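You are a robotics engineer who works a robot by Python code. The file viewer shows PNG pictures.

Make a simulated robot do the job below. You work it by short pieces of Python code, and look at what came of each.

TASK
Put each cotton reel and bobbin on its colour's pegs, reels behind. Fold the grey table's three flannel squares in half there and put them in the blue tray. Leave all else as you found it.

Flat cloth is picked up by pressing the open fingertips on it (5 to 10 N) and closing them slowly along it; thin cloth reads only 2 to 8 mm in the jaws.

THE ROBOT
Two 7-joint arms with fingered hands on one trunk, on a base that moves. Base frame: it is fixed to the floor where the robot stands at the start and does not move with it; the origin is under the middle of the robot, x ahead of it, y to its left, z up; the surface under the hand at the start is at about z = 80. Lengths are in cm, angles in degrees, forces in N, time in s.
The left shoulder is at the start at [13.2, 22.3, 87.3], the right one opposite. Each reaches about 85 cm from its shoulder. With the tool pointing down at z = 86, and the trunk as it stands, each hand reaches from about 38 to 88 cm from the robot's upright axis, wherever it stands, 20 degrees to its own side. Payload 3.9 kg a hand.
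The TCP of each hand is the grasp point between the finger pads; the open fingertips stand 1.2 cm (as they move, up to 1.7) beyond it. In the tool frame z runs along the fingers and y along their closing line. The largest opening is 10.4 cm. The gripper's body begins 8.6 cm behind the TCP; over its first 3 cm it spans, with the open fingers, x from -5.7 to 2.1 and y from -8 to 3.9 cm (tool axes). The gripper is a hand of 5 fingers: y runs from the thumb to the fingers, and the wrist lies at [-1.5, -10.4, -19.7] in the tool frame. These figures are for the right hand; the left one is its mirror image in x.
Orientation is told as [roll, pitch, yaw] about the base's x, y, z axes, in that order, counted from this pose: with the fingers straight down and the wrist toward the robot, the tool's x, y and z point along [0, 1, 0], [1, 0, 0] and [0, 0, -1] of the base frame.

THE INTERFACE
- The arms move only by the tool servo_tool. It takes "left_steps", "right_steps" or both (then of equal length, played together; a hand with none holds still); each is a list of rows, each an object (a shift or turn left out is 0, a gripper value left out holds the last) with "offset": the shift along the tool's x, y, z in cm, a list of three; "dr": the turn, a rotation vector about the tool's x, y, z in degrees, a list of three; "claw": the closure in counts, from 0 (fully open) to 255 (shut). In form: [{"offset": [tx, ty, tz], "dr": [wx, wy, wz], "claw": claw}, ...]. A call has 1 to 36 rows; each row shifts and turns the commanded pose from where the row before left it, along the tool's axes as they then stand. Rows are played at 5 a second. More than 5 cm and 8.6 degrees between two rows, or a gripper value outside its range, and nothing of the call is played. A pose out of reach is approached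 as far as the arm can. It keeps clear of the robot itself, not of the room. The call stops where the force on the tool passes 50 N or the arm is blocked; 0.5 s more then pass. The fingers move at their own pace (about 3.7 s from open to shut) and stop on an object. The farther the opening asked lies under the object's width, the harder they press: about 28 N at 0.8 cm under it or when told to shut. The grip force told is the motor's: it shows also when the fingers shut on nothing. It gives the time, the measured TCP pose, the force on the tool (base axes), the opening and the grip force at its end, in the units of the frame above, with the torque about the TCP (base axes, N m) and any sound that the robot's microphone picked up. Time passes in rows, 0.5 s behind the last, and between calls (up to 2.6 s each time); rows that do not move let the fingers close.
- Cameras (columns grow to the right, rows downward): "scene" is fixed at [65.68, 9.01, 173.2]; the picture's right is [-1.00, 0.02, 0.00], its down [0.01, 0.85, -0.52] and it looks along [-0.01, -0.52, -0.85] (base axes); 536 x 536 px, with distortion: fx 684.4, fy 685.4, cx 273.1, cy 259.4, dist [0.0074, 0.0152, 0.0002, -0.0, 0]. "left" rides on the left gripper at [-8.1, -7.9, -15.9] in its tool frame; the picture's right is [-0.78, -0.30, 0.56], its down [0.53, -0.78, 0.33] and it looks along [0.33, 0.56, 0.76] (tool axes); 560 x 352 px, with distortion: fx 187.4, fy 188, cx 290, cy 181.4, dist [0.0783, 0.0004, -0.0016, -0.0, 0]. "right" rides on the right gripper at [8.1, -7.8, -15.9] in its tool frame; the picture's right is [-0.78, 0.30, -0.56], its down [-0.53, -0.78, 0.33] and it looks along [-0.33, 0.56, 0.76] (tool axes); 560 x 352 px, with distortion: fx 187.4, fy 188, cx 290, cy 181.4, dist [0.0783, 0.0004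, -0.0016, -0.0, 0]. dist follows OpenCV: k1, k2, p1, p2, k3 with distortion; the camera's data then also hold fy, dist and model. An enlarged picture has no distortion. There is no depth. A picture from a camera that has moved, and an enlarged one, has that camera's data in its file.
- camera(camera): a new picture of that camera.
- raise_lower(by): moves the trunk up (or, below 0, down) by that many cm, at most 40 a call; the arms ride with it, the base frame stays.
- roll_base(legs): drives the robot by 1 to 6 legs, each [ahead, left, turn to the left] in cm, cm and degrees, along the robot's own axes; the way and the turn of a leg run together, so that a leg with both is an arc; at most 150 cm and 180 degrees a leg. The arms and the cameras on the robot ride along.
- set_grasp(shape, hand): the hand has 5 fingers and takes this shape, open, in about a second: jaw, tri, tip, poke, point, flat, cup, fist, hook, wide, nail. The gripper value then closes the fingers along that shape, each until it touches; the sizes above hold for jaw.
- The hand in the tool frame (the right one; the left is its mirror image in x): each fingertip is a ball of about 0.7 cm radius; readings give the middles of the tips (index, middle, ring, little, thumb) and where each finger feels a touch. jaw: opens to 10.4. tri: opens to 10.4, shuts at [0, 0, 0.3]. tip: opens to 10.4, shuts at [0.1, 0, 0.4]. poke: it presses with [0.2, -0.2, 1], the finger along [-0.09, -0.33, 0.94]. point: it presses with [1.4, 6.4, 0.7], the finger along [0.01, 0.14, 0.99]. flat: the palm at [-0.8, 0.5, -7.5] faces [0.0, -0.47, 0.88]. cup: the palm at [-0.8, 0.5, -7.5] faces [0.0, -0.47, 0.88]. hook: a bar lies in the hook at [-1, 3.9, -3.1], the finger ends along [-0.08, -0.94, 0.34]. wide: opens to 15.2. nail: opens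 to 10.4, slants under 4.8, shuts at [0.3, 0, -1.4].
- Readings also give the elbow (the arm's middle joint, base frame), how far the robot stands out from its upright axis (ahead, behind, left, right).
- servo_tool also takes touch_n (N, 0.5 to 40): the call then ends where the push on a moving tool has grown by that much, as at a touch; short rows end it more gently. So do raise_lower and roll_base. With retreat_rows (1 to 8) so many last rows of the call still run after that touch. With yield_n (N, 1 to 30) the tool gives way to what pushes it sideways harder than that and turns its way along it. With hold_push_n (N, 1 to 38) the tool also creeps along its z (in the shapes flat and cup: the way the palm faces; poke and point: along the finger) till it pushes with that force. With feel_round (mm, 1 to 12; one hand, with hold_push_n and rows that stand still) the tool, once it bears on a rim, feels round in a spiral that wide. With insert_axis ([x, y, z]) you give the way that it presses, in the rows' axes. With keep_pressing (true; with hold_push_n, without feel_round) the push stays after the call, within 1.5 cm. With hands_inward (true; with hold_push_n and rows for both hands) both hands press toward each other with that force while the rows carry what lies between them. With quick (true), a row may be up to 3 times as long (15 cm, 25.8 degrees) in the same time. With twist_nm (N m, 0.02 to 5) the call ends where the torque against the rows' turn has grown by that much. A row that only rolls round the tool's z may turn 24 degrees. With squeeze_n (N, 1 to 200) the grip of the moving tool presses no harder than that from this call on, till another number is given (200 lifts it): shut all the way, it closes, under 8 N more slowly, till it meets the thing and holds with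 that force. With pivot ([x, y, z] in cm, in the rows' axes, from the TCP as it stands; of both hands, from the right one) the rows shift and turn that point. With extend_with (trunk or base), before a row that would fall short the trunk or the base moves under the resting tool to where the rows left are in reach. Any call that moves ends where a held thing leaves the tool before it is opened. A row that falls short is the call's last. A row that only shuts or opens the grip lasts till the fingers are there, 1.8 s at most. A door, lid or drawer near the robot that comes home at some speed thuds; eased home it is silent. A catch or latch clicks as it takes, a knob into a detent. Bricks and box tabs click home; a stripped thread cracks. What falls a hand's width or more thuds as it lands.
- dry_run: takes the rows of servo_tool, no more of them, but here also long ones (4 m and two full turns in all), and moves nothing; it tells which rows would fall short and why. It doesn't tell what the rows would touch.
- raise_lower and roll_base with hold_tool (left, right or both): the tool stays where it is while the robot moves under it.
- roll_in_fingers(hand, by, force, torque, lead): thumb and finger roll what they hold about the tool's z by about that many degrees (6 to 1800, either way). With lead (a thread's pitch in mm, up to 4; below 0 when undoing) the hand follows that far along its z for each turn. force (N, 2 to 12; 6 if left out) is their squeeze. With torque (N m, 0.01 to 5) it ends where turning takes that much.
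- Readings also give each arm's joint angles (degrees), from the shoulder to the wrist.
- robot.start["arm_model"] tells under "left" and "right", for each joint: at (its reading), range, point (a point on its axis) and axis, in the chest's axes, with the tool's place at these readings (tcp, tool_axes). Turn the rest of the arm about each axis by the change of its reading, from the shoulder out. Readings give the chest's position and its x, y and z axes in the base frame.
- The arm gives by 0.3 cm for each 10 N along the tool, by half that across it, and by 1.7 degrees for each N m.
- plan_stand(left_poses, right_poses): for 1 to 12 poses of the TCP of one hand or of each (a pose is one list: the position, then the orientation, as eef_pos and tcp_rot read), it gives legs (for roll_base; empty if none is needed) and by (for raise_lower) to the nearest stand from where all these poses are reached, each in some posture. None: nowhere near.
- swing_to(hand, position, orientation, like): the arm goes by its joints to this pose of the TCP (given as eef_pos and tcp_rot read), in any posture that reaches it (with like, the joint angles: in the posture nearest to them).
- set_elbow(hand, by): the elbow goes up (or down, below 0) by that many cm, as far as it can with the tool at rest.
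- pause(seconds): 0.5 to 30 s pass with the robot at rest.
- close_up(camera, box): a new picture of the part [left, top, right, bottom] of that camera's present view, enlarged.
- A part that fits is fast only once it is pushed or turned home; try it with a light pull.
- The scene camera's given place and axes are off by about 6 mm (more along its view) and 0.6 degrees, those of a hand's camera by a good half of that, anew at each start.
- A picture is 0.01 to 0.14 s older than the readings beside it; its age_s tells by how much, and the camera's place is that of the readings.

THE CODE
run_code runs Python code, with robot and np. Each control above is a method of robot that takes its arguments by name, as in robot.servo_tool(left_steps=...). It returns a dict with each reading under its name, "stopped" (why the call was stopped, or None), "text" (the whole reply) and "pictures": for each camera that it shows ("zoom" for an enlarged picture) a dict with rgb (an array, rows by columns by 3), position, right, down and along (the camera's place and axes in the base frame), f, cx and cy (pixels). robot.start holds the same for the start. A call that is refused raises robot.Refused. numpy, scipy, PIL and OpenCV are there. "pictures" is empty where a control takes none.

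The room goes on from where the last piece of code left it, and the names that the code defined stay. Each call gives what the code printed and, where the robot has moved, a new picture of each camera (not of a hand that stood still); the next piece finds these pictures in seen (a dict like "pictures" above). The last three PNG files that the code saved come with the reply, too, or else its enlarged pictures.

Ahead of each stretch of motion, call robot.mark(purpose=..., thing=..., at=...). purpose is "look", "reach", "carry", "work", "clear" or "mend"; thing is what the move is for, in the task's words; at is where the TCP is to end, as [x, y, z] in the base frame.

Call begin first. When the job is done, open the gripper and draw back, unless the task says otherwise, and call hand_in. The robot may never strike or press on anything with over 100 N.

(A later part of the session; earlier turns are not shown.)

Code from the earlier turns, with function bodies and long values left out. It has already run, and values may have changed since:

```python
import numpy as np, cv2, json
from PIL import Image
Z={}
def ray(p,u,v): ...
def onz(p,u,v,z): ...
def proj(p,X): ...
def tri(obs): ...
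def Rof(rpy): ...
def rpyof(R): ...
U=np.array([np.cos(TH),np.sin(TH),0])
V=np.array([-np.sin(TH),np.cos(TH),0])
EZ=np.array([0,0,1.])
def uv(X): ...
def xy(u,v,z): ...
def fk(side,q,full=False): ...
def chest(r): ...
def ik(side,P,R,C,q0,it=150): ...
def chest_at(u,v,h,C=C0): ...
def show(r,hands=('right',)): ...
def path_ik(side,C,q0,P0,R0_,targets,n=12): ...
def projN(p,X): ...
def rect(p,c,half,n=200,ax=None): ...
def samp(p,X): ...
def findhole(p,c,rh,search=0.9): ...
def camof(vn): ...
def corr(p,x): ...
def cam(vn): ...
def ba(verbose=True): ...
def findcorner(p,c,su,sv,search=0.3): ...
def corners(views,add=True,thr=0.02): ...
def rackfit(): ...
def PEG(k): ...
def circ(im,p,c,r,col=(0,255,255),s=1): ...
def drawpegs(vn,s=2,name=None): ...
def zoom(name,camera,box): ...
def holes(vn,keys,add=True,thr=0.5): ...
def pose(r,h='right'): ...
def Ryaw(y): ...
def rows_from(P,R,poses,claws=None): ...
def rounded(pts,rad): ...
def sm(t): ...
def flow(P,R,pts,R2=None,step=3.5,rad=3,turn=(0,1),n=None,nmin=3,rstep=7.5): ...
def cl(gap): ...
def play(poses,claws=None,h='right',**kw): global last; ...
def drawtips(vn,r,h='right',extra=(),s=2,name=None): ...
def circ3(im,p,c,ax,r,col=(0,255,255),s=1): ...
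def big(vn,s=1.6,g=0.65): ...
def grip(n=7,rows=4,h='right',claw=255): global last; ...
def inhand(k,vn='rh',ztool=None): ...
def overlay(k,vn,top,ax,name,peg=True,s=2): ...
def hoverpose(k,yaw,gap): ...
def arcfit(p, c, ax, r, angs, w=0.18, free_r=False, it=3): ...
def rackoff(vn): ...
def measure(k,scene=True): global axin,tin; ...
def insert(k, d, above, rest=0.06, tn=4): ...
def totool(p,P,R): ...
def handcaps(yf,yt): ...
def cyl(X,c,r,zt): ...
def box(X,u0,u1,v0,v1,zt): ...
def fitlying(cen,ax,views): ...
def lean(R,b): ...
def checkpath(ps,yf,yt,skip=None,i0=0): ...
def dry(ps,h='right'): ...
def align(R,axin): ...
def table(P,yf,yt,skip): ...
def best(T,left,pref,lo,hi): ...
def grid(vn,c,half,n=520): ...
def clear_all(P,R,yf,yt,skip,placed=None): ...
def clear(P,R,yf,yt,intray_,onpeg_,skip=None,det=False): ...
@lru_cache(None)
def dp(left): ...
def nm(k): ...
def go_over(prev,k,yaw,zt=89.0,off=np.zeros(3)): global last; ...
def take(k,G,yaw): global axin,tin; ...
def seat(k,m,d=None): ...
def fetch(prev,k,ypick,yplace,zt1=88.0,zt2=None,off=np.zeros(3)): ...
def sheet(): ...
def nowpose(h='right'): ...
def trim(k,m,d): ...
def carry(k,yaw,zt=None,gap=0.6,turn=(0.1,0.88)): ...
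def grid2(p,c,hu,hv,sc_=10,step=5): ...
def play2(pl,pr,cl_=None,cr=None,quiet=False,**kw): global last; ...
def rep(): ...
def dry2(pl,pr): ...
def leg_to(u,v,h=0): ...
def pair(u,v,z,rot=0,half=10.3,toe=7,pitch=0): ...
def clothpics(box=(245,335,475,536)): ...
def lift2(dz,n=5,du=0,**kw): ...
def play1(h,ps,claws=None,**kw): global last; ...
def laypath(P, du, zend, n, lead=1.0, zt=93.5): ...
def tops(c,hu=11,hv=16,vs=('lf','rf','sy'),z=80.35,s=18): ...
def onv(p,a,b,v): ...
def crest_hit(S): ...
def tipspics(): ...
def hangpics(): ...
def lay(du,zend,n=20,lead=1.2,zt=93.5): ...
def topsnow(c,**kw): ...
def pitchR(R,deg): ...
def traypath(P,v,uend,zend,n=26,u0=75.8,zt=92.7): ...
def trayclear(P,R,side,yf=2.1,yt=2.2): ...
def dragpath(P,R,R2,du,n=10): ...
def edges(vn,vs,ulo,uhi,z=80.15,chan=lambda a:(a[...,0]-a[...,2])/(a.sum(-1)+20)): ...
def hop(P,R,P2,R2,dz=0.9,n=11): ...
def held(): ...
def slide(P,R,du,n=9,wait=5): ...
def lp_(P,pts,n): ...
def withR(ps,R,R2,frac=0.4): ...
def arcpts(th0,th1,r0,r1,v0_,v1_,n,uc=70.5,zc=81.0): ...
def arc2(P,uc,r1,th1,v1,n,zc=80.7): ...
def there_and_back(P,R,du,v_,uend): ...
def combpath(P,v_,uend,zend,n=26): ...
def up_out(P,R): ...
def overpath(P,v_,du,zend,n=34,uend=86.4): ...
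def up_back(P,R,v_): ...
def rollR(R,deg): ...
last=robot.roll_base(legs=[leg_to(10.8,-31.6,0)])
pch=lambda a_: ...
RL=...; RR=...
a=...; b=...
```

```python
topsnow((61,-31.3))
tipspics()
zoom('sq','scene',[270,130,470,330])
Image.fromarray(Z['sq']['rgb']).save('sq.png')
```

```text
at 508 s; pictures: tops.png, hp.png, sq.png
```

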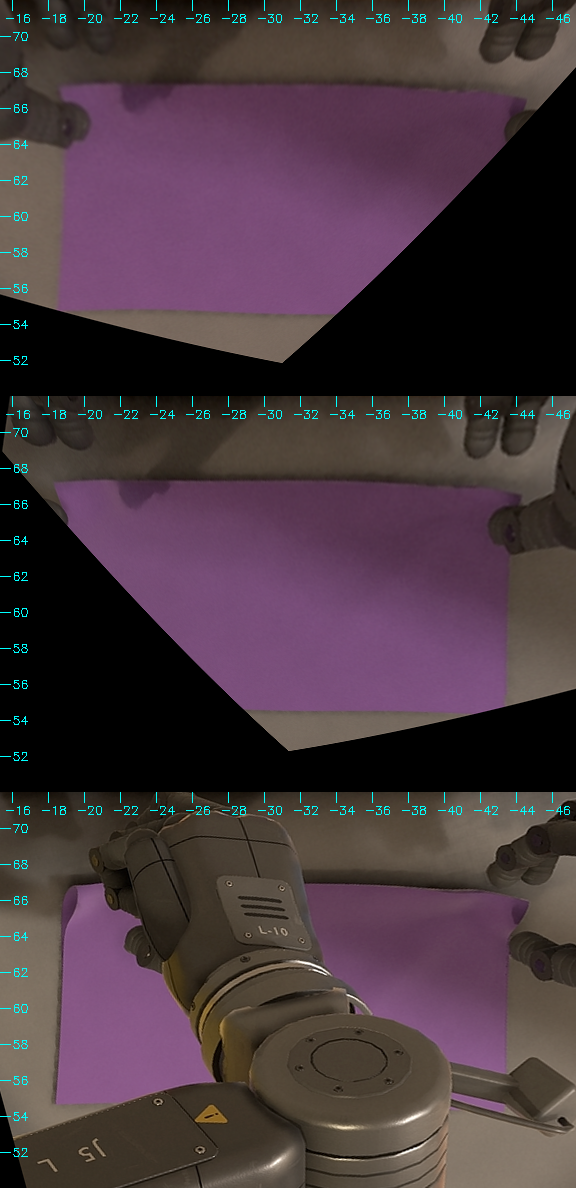

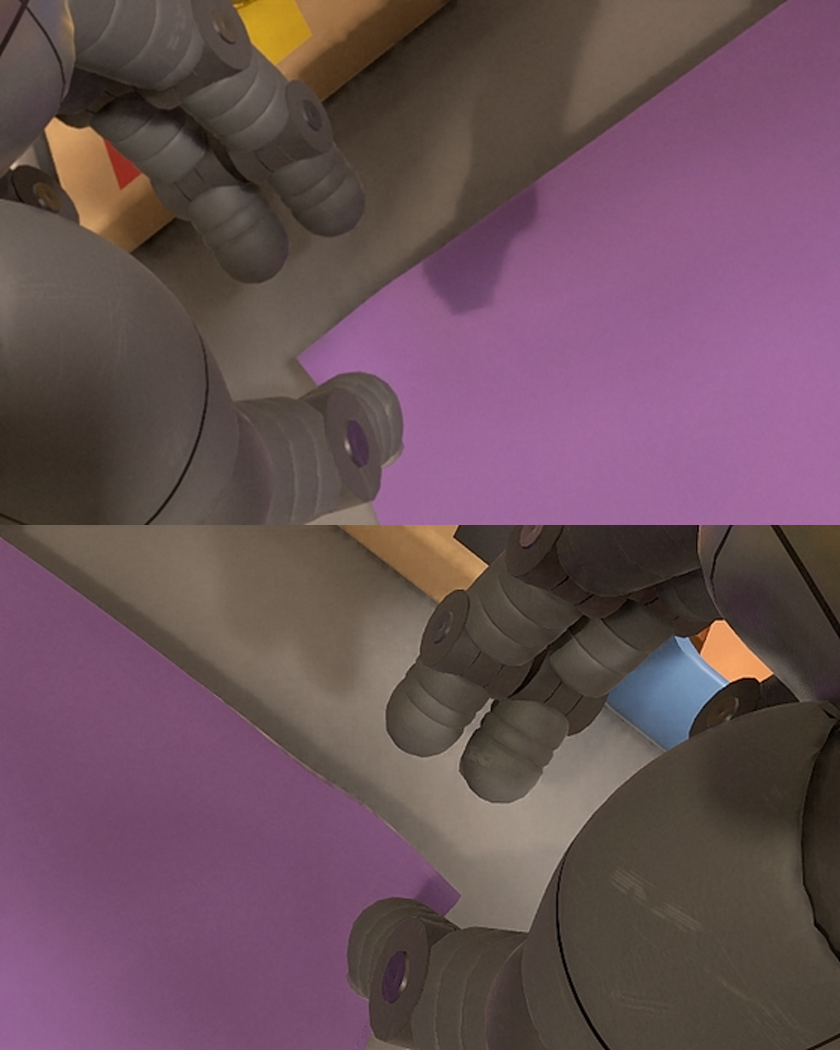

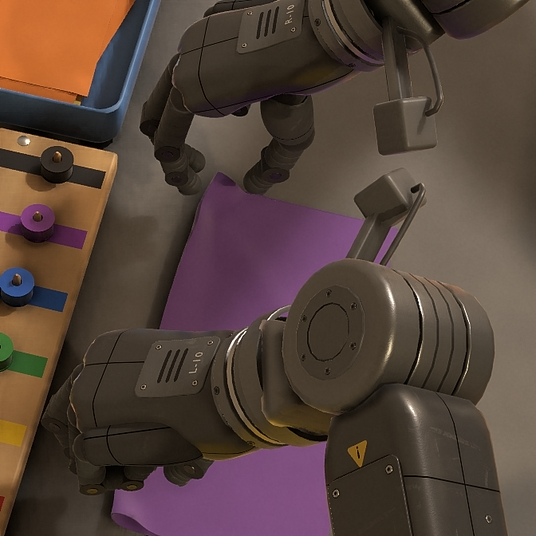

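```python
PL,RL=pose(last,'left');PR,RR=pose(last,'right')
tL=xy(65.8,-21.21,81.9);tR=xy(65.35,-41.5,81.9)
RL2=pitchR(Ryaw(-4.5),-2.0);RR2=pitchR(Ryaw(4.5),-2.0)
robot.mark(purpose='reach',thing='folded purple flannel square',at=((tL+tR)/2-0.7*EZ).round(1).tolist())
play2(flow(PL,RL,[tL],RL2,n=4),flow(PR,RR,[tR],RR2,n=4))
rows=[dict(offset=[0,0,0.3])]+[{}]*3+[dict(claw=255)]*6
last=robot.servo_tool(left_steps=rows,right_steps=rows,hold_push_n=4.8,squeeze_n=7);rep()
tipspics()
```

```text
stopped: None | t 509.7 base [ 10.82 -31.37] 0.3
  left [ 65.78 -21.2   81.85] rot [-0.2  2.2 -4.6] F [-0.08  0.29 -0.3 ] gap 2.41 grip 0.1 q [ 87  36 -80 106  50 -80  66]
     tips [[-0.96, 1.92, 0.41], [0.94, 1.89, 0.44], [-0.03, -2.05, 0.28]] []
  right [ 65.32 -41.44  81.9 ] rot [0.5 1.9 4.7] F [-0.15  0.16  0.1 ] gap 2.44 grip 0.2 q [ 89  37 -82 108  50 -79  68]
     tips [[0.92, 1.9, 0.41], [-0.76, 1.93, 0.46], [-0.02, -1.94, 0.31]] []
stopped: None | t 513.7 base [ 10.82 -31.37] 0.3
  left [ 65.7  -21.22  81.09] rot [-0.3  2.2 -4.7] F [-1.21 -0.14  4.8 ] gap 0.07 grip 6.4 q [ 86  36 -80 106  49 -79  66]
     tips [[-0.91, 0.13, 0.27], [0.85, 0.04, 0.32], [0.05, -1.12, 0.19]] ['left_touch: [[-0.56, 0.38, 1.13], -, -, -, -]']
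  right [ 65.32 -41.41  81.27] rot [0.6 1.9 4.7] F [0.16 0.88 4.8 ] gap 0.0 grip 7.0 q [ 88  37 -82 107  49 -78  68]
     tips [[0.92, 0.07, 0.35], [-0.84, -0.11, 0.39], [0.09, -1.39, 0.31]] []
at 514 s; pictures: scene, right, left, hp.png
```

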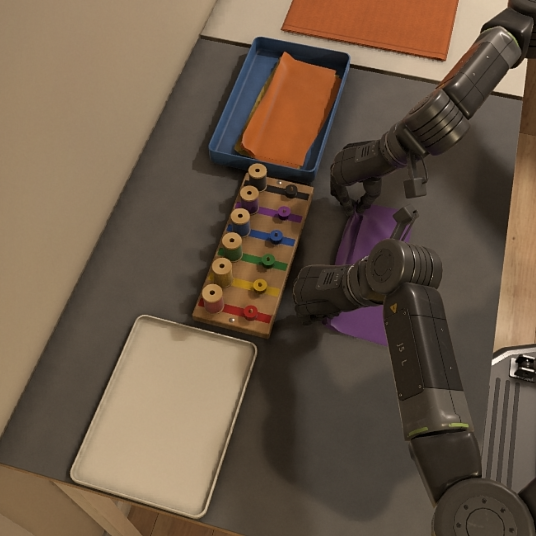

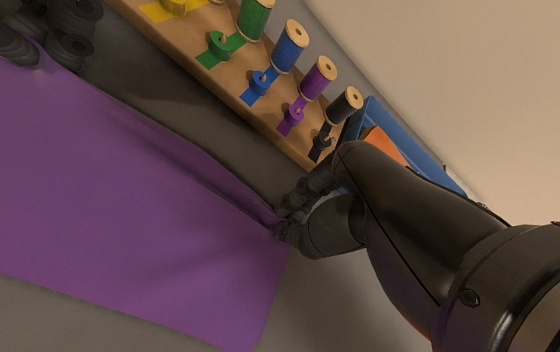

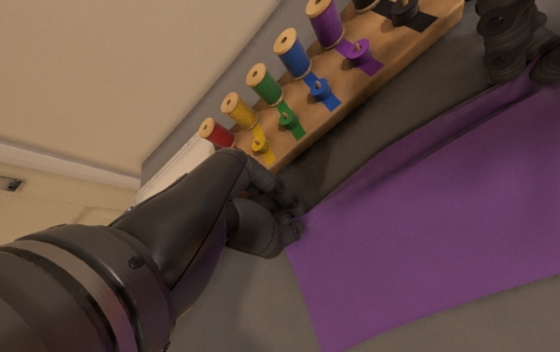

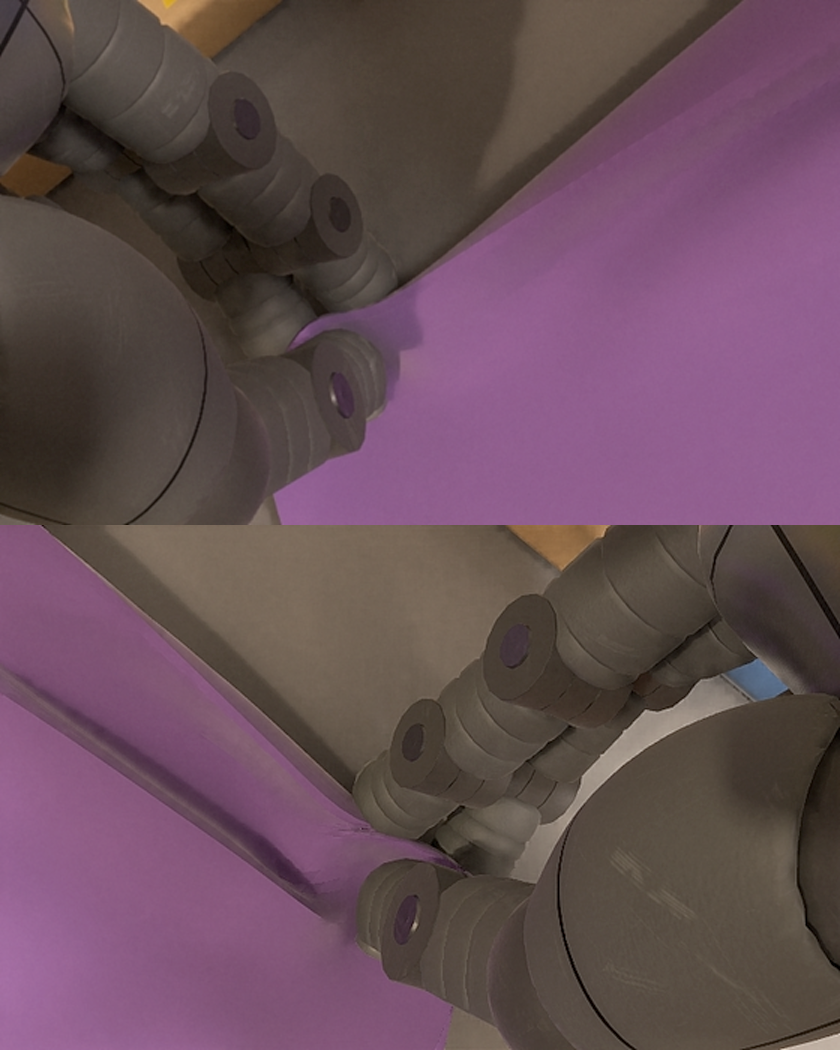

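```python
PL,RL=pose(last,'left');PR,RR=pose(last,'right')
robot.mark(purpose='carry',thing='folded purple flannel square',at=xy(61.5,-31.3,98.3).round(1).tolist())
play2(flow(PL,RL,[xy(64.6,-21.3,85.2)],n=5),flow(PR,RR,[xy(64.4,-41.35,85.2)],n=5))
print(held())
if held():
    PL,RL=pose(last,'left');PR,RR=pose(last,'right')
    play2(flow(PL,RL,[xy(61.0,-21.3,92),xy(62.0,-21.3,98.3)],n=9,rad=4),flow(PR,RR,[xy(61.0,-41.38,92),xy(62.0,-41.38,98.3)],n=9,rad=4))
    print(held())
hangpics()
```

```text
stopped: None | t 515.1 base [ 10.82 -31.37] 0.3
  left [ 64.63 -21.32  85.02] rot [-0.3  2.1 -4.6] F [-0.18  0.26 -0.2 ] gap 0.07 grip 6.9 q [ 89  36 -78 109  52 -84  66]
     tips [[-0.91, 0.13, 0.27], [0.85, 0.04, 0.32], [-0.05, -1.16, 0.21]] []
  right [ 64.36 -41.39  84.99] rot [0.5 1.9 4.6] F [-0.03  0.1   0.  ] gap 0.0 grip 6.4 q [ 91  37 -80 110  53 -83  68]
     tips [[0.92, 0.07, 0.35], [-0.84, -0.11, 0.39], [0.09, -1.39, 0.31]] []
True
stopped: None | t 517.3 base [ 10.82 -31.37] 0.3
  left [ 61.95 -21.3   98.31] rot [-0.3  2.2 -4.6] F [-0.04  0.51 -0.4 ] gap 0.07 grip 7.0 q [102  35 -69 110  67 -97  65]
     tips [[-0.91, 0.13, 0.27], [0.85, 0.04, 0.32], [-0.05, -1.16, 0.21]] []
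  right [ 62.03 -41.3   98.31] rot [0.5 1.9 4.7] F [-0.21  0.36 -0.2 ] gap 0.0 grip 7.0 q [105  36 -72 110  68 -95  66]
     tips [[0.92, 0.07, 0.35], [-0.84, -0.11, 0.39], [0.09, -1.39, 0.31]] []
True
at 518 s; pictures: scene, right, left, rp.png, lp.png
```

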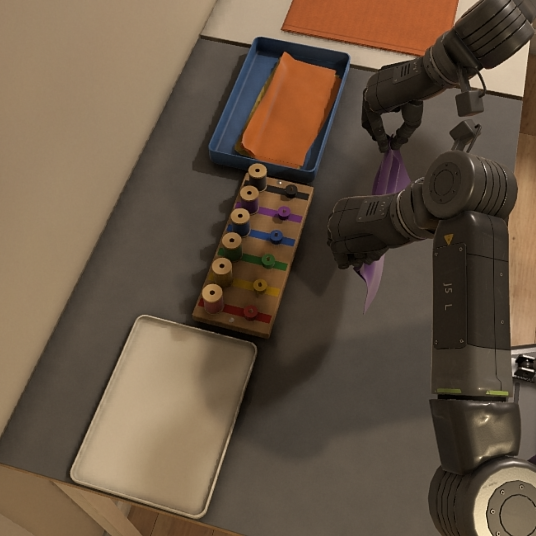

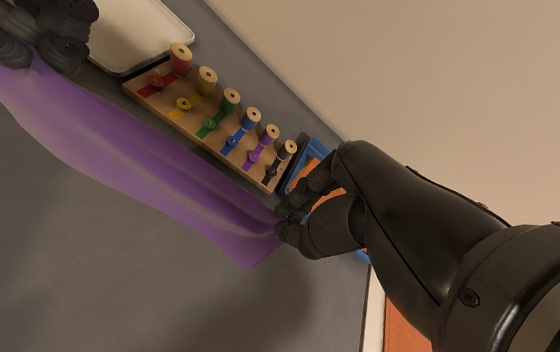

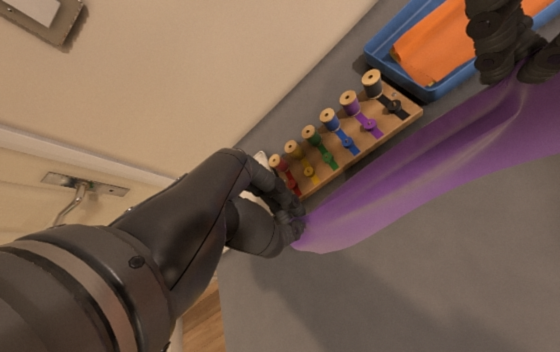

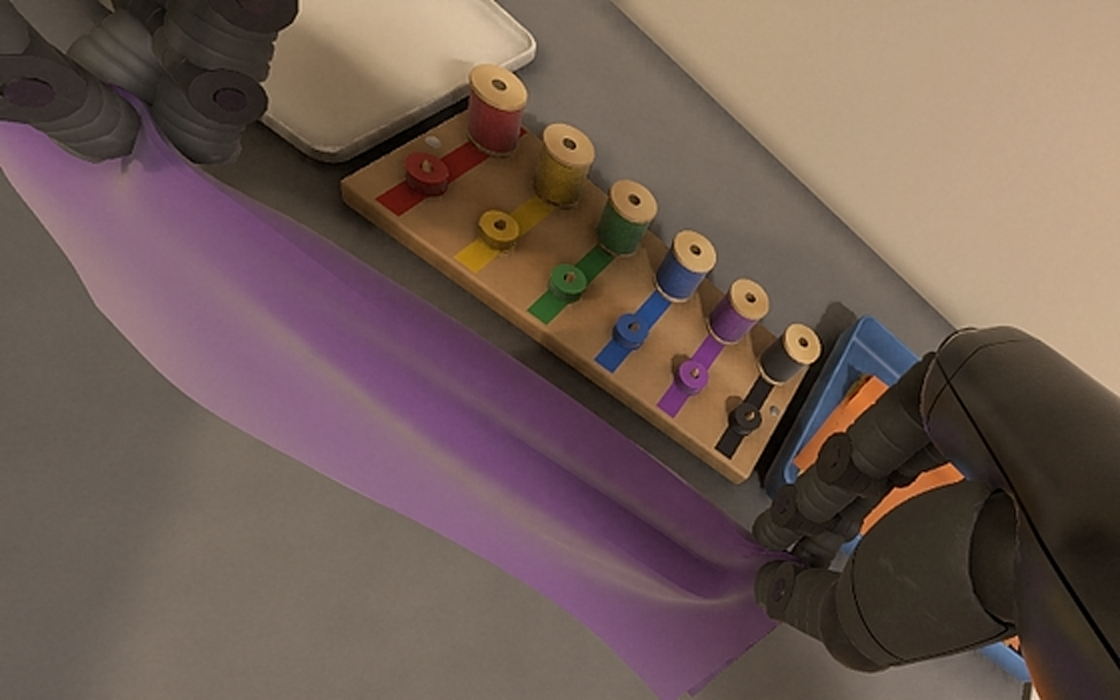

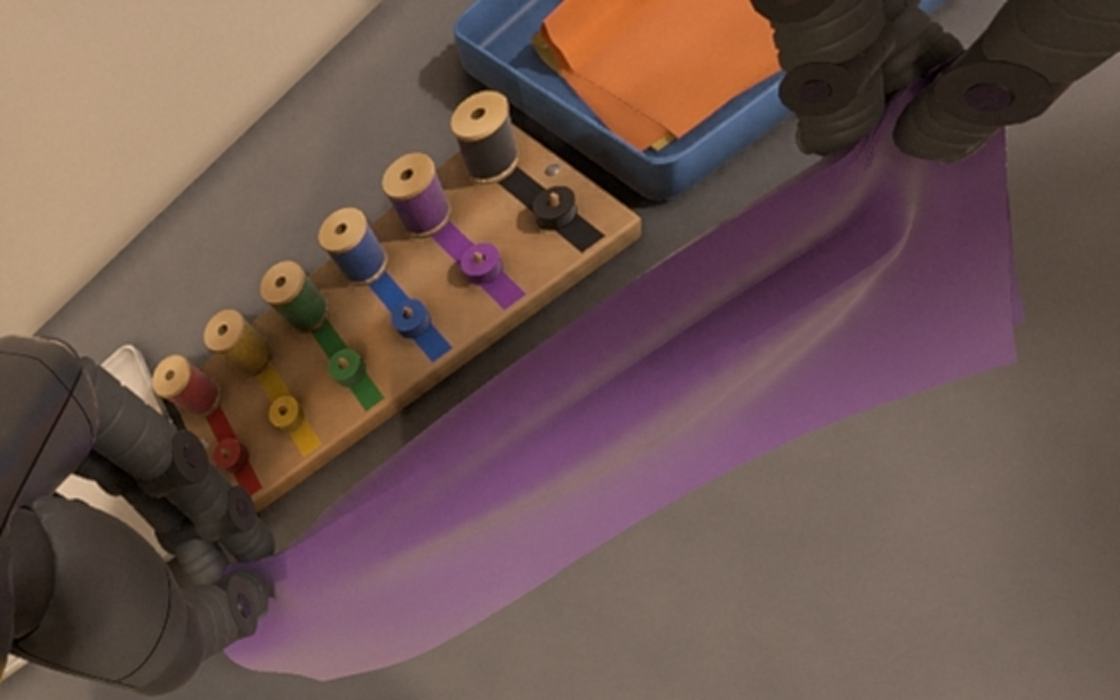

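```python
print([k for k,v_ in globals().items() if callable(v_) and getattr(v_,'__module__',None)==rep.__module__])
zoom('rc','right',[215,215,305,290]);zoom('lc','left',[490,110,560,190])
Image.fromarray(big('rc',2,0.8)).save('rc.png');Image.fromarray(big('lc',2,0.8)).save('lc.png')
zoom('sq','scene',[330,130,450,330])
Image.fromarray(big('sq',2,0.9)).save('sq.png')
print(Z['rc']['rgb'].shape,Z['lc']['rgb'].shape,Z['sq']['rgb'].shape)
```

```text
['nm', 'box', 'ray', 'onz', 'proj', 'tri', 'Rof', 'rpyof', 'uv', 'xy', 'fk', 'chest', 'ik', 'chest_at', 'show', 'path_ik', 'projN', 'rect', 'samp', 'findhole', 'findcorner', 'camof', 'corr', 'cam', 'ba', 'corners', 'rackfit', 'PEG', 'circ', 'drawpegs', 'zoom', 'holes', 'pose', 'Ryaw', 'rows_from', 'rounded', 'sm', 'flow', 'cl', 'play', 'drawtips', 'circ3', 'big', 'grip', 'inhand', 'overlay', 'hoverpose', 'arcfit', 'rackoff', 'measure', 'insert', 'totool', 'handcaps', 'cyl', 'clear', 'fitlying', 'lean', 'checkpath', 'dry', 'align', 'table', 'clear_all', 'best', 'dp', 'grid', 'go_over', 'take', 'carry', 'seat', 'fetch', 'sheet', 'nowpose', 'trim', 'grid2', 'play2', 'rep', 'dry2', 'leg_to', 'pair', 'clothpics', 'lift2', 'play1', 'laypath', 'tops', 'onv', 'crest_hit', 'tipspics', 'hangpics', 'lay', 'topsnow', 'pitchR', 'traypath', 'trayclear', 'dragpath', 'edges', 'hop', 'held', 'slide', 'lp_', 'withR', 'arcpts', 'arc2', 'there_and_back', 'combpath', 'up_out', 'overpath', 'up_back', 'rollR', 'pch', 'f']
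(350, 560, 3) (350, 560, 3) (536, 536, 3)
at 518 s; pictures: rc.png, lc.png, sq.png
```

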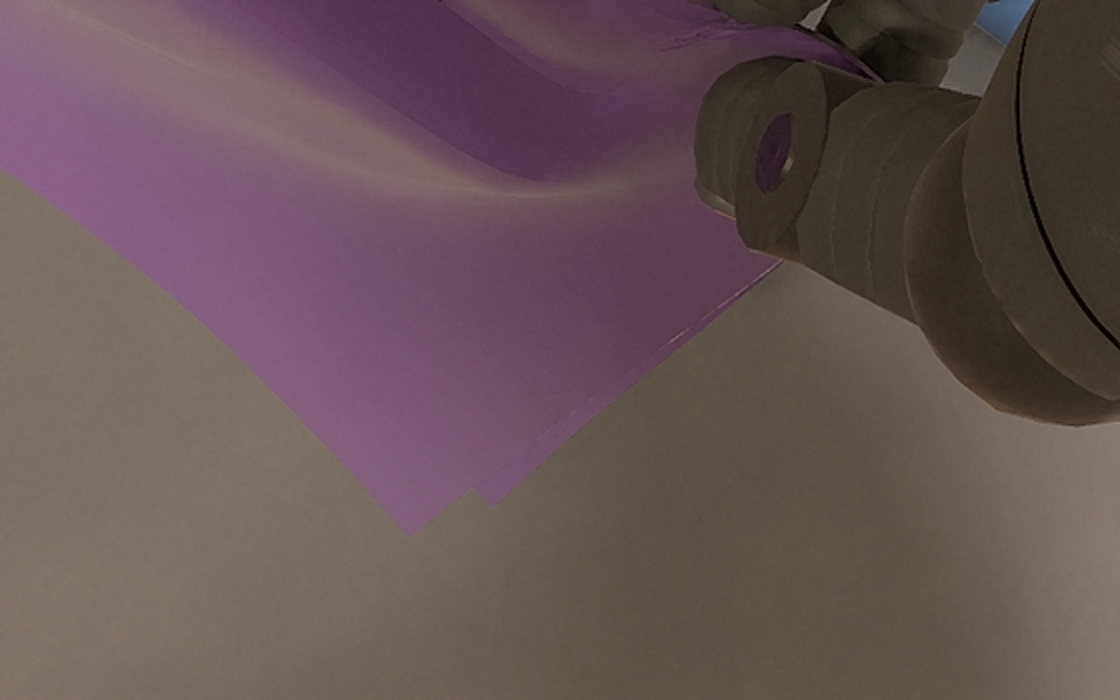

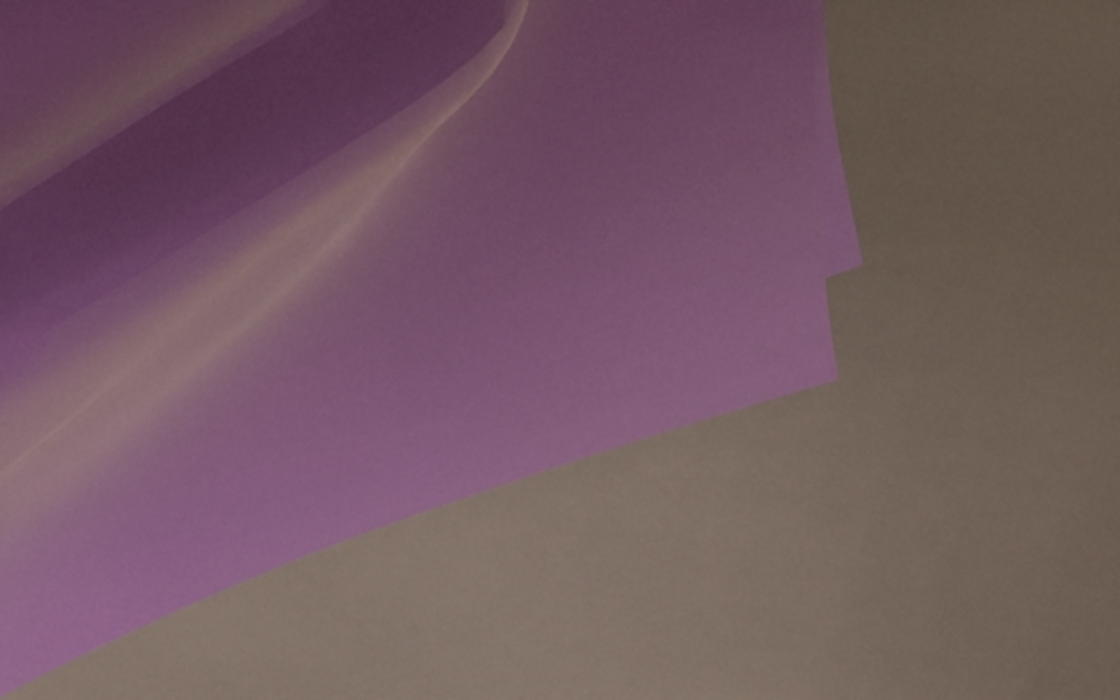

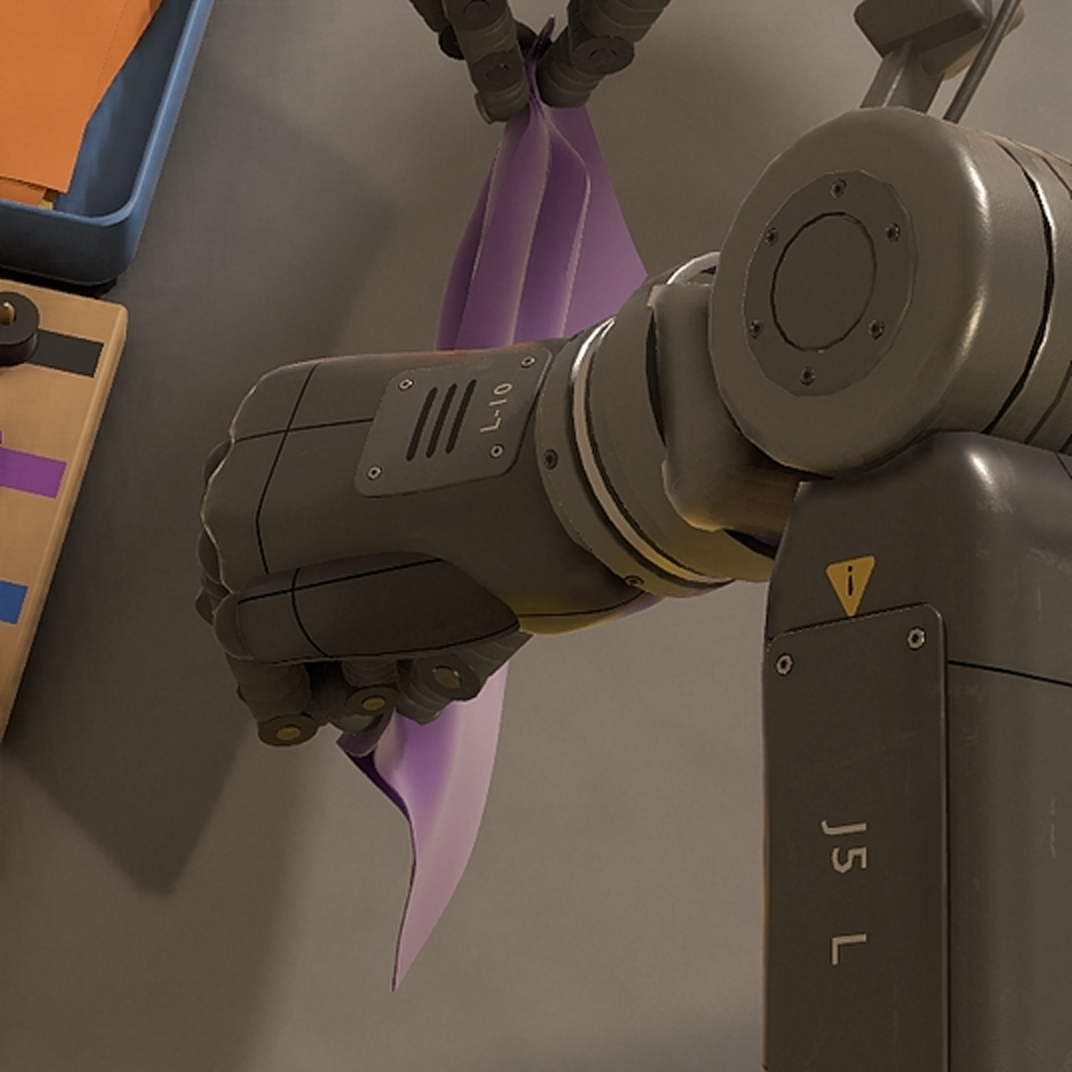

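```python
for nm_,a,b in [('near',(410,537),(837,380)),('far',(493,505),(862,264))]:
    X,e=tri([(cam('rc'),a[0]/2,a[1]/2),(cam('lc'),b[0]/2,b[1]/2)]);print(nm_,uv(X),e)
X,e=tri([(cam('sq'),396/2,992/2),(cam('lp'),327/2,680/2)]);print('left corner',uv(X),e)
X,e=tri([(cam('sq'),396/2,992/2),(cam('rp'),97/2,305/2)]);print('left corner',uv(X),e)
print(leg_to(13.2,-59.85,0))
for zend in (83.6,84.0):
  for u_ in (86.4,87.0):
    print(zend,u_,trayclear(xy(u_,-49.7,zend),Ryaw(-4.5),'left'),trayclear(xy(u_,-69.8,zend),Ryaw(4.5),'right'))
```

```text
near [ 57.09 -43.36  88.07] [0.02, 0.02]
far [ 57.8  -43.89  88.97] [0.01, 0.01]
left corner [ 59.48 -18.6   87.93] [0.03, 0.03]
left corner [ 59.44 -18.49  88.11] [0.01, 0.01]
[2.3, -28.48, -0.3]
83.6 86.4 0.59 0.59
83.6 87.0 0.27 0.27
84.0 86.4 0.91 0.91
84.0 87.0 0.55 0.55
at 518 s; pictures: none, as the robot has not moved
```

```python
robot.mark(purpose='carry',thing='folded purple flannel square',at=xy(86.6,-59.77,83.9).round(1).tolist())
last=robot.roll_base(legs=[leg_to(13.2,-59.7,0)]);rep()
if held():
    PL,RL=pose(last,'left');PR,RR=pose(last,'right')
    vl,vr=-49.72,-69.8;zend=83.9
    pl=withR(lp_(PL,[xy(73.5,vl,97.4),xy(77.0,vl,94.2),xy(78.8,vl,91.6),xy(86.6,vl,zend)],27),RL,Ryaw(-4.5))
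    pr=withR(lp_(PR,[xy(74.3,vr,97.4),xy(78.0,vr,94.2),xy(79.7,vr,91.6),xy(86.6,vr,zend)],27),RR,Ryaw(4.5))
    print(min(trayclear(p,r,'left') for p,r in pl),min(trayclear(p,r,'right') for p,r in pr))
    if dry2(pl,pr):
        play2(pl,pr);print(held())
zoom('sy','scene',[200,30,360,190]);Image.fromarray(big('sy',1.6,0.9)).save('sy.png')
hangpics()
```

```text
stopped: None | t 519.9 base [ 13.07 -59.4 ] -0.1
  left [ 64.37 -49.83  98.31] rot [-0.2  2.1 -4.7] F [ 0.22 -0.04  0.  ] gap 0.07 grip 6.7 q [102  35 -69 110  67 -97  65]
     tips [[-0.91, 0.13, 0.27], [0.85, 0.04, 0.32], [-0.05, -1.16, 0.21]] []
  right [ 64.39 -69.89  98.26] rot [0.4 2.  4.6] F [-0.46  0.49  0.2 ] gap 0.0 grip 7.0 q [105  36 -72 110  68 -95  66]
     tips [[0.92, 0.07, 0.35], [-0.84, -0.11, 0.39], [0.09, -1.39, 0.31]] []
0.72 0.72
['every row is in reach']
stopped: None | t 525.8 base [ 13.07 -59.4 ] -0.1
  left [ 86.59 -49.68  83.91] rot [-0.1  0.  -4.7] F [-0.15  0.16 -0.1 ] gap 0.07 grip 6.9 q [ 91  15 -75  53  55 -64  36]
     tips [[-0.91, 0.13, 0.27], [0.85, 0.04, 0.32], [-0.05, -1.16, 0.21]] []
  right [ 86.64 -69.77  83.94] rot [0.  0.2 4.6] F [-0.07  0.6   0.1 ] gap 0.0 grip 6.7 q [ 93  15 -79  53  58 -63  37]
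     tips [[0.92, 0.07, 0.35], [-0.84, -0.11, 0.39], [0.09, -1.39, 0.31]] []
True
at 526 s; pictures: scene, right, left, sy.png, rp.png, lp.png
```

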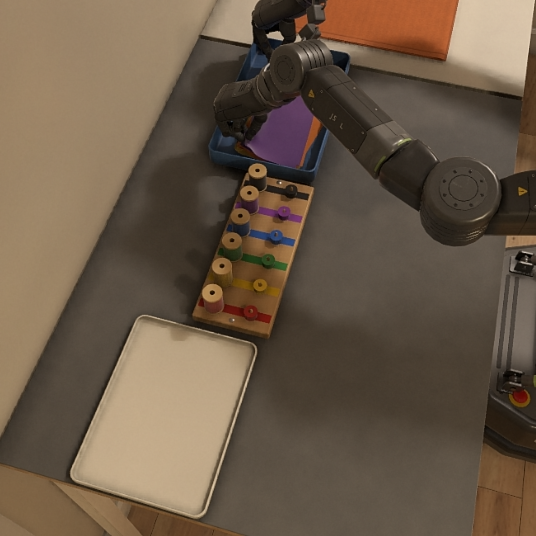

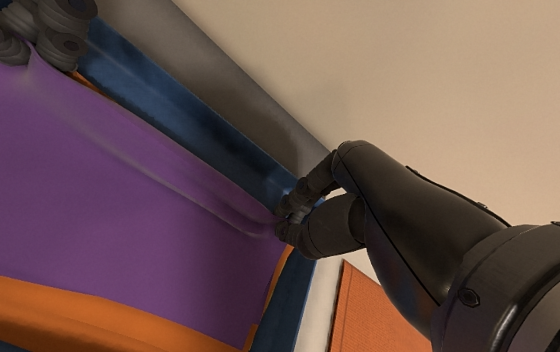

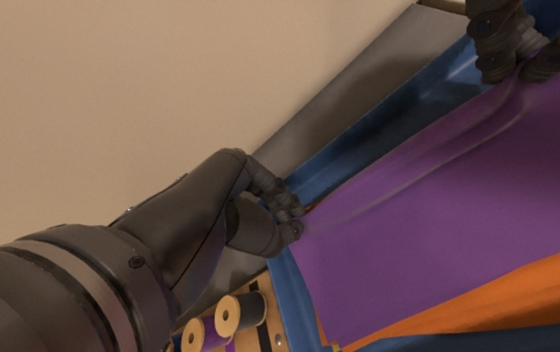

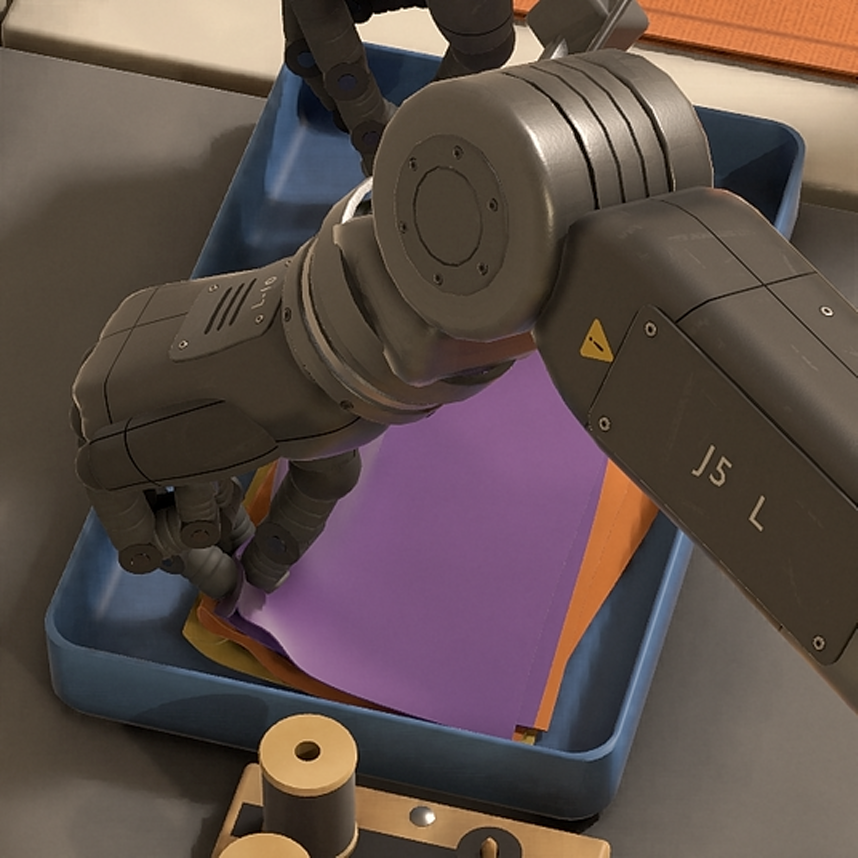

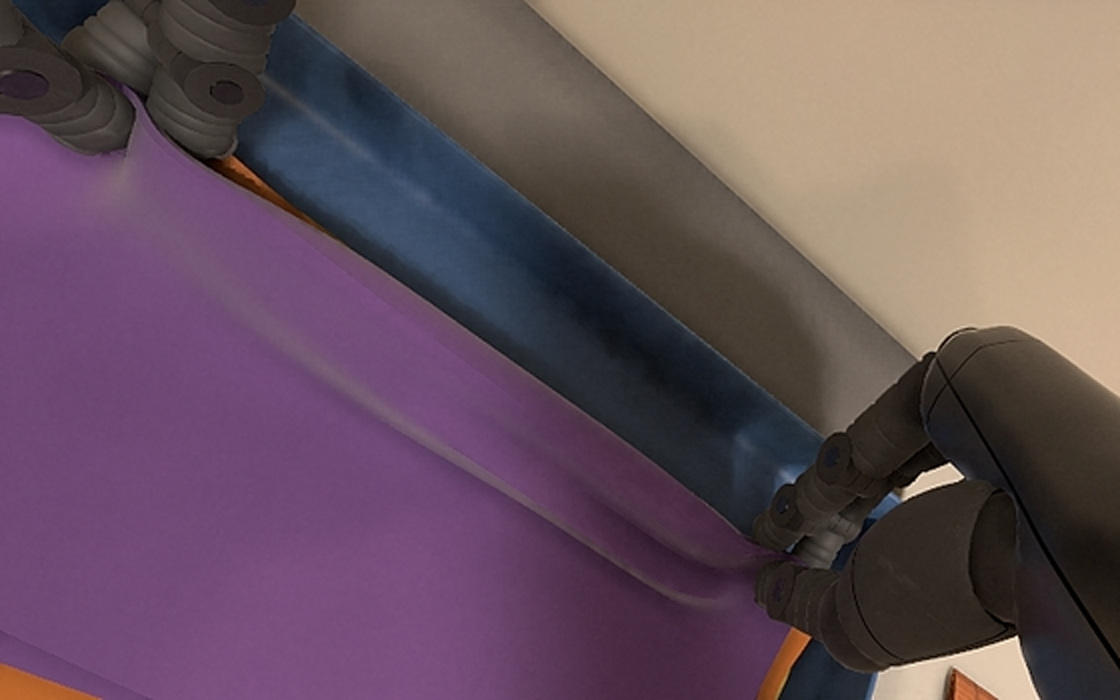

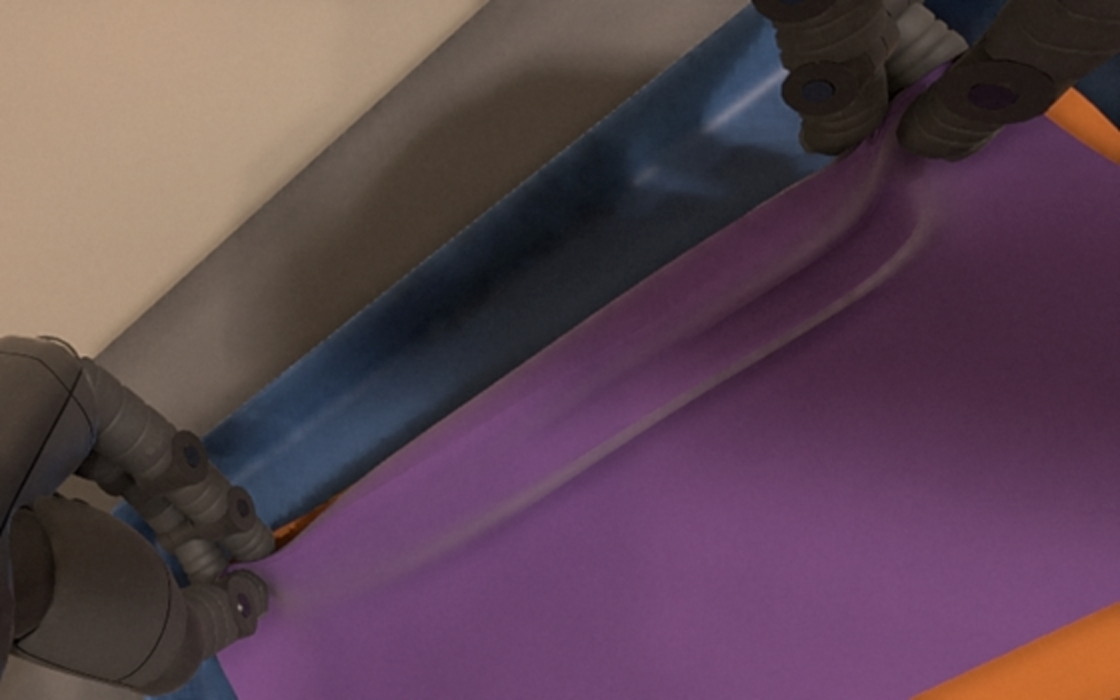

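```python
PL,RL=pose(last,'left');PR,RR=pose(last,'right')
robot.mark(purpose='clear',thing='folded purple flannel square',at=xy(64,-59.77,96).round(1).tolist())
def away(P,R,v_): return [(P+(0.1*EZ-0.08*U)*i,R) for i in range(1,4)]+flow(P+0.3*EZ-0.24*U,R,[P+6.5*EZ-0.5*U,xy(64,v_,96)],n=14,rad=4)
pl=away(PL,RL,-47.5);pr=away(PR,RR,-72.0)
cs=[212]+[None]*5+[186]+[None]*2+[120]+[None]*7
print(len(pl),len(cs))
if dry2(pl,pr): play2(pl,pr,cs,cs)
zoom('sy','scene',[200,30,360,190]);Image.fromarray(big('sy',2,0.9)).save('sy.png')
```

```text
17 17
['every row is in reach']
stopped: None | t 529.5 base [ 13.07 -59.4 ] -0.1
  left [ 63.96 -47.55  95.98] rot [-0.1 -0.1 -4.6] F [0.04 0.22 0.1 ] gap 5.18 grip 0.1 q [ 98  40 -68 116  63 -95  65]
     tips [[-0.86, 3.41, 0.41], [0.85, 3.37, 0.43], [0.0, -3.51, 0.29]] []
  right [ 63.9  -71.91  95.89] rot [0.  0.  4.6] F [-0.1  -0.03  0.1 ] gap 5.38 grip 0.0 q [101  40 -72 116  65 -93  66]
     tips [[0.92, 3.39, 0.41], [-0.8, 3.36, 0.39], [0.04, -3.51, 0.27]] []
at 530 s; pictures: scene, right, left, sy.png
```

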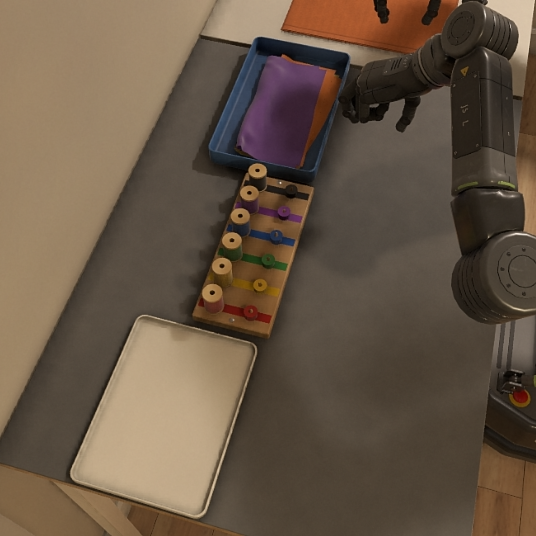

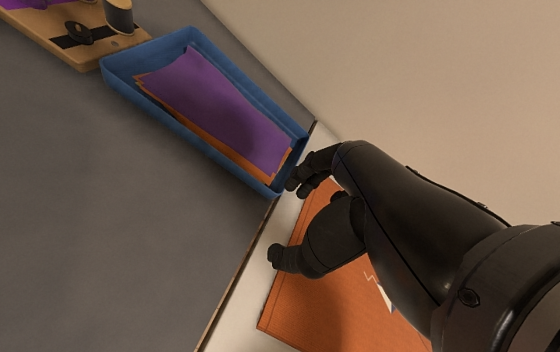

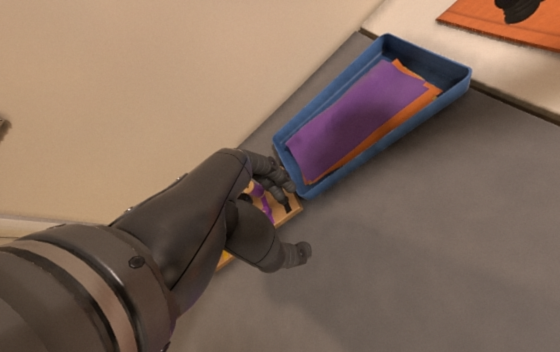

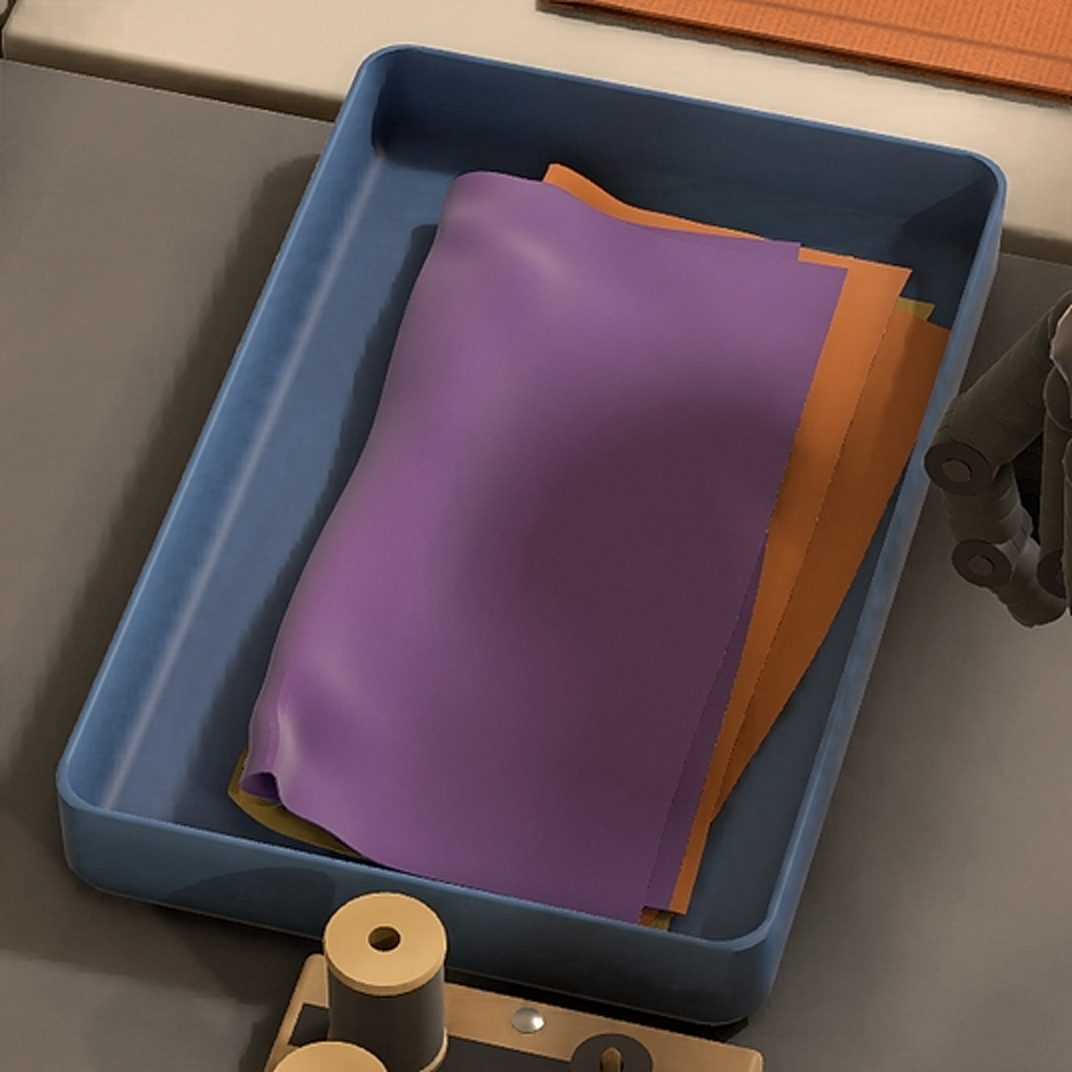

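```python
zoom('sr','scene',[165,160,345,340]);Image.fromarray(big('sr',2,0.9)).save('sr.png')
s0=robot.start['pictures']['scene']['rgb'];s1=robot.camera(camera='scene')['pictures']['scene']['rgb']
Image.fromarray(np.hstack([s0,s1])).resize((1608,804),Image.LANCZOS).save('cmp.png')
zoom('rp','right',[115,20,325,200]);zoom('lp','left',[265,25,480,205])
Image.fromarray(np.vstack([big('rp',1.8,0.8),big('lp',1.8,0.8)])).save('hp.png')
for nm_,q,z in [('purple top R',(847,268),81.6),('purple low R',(800,242),81.5),('purple top L',(640,920),81.5),('purple low L',(668,910),81.4),('orange top R',(912,268),81.2),('orange low R',(952,330),80.9)]:
    print(nm_,uv(onz(cam('sy'),q[0]/2,q[1]/2,z)))
```

```text
purple top R [ 76.4  -71.23  81.6 ]
purple low R [ 77.95 -72.01  81.5 ]
purple top L [ 76.25 -46.79  81.5 ]
purple low L [ 75.66 -47.38  81.4 ]
orange top R [ 74.69 -72.15  81.2 ]
orange low R [ 73.11 -70.35  80.9 ]
at 530 s; pictures: sr.png, cmp.png, hp.png
```

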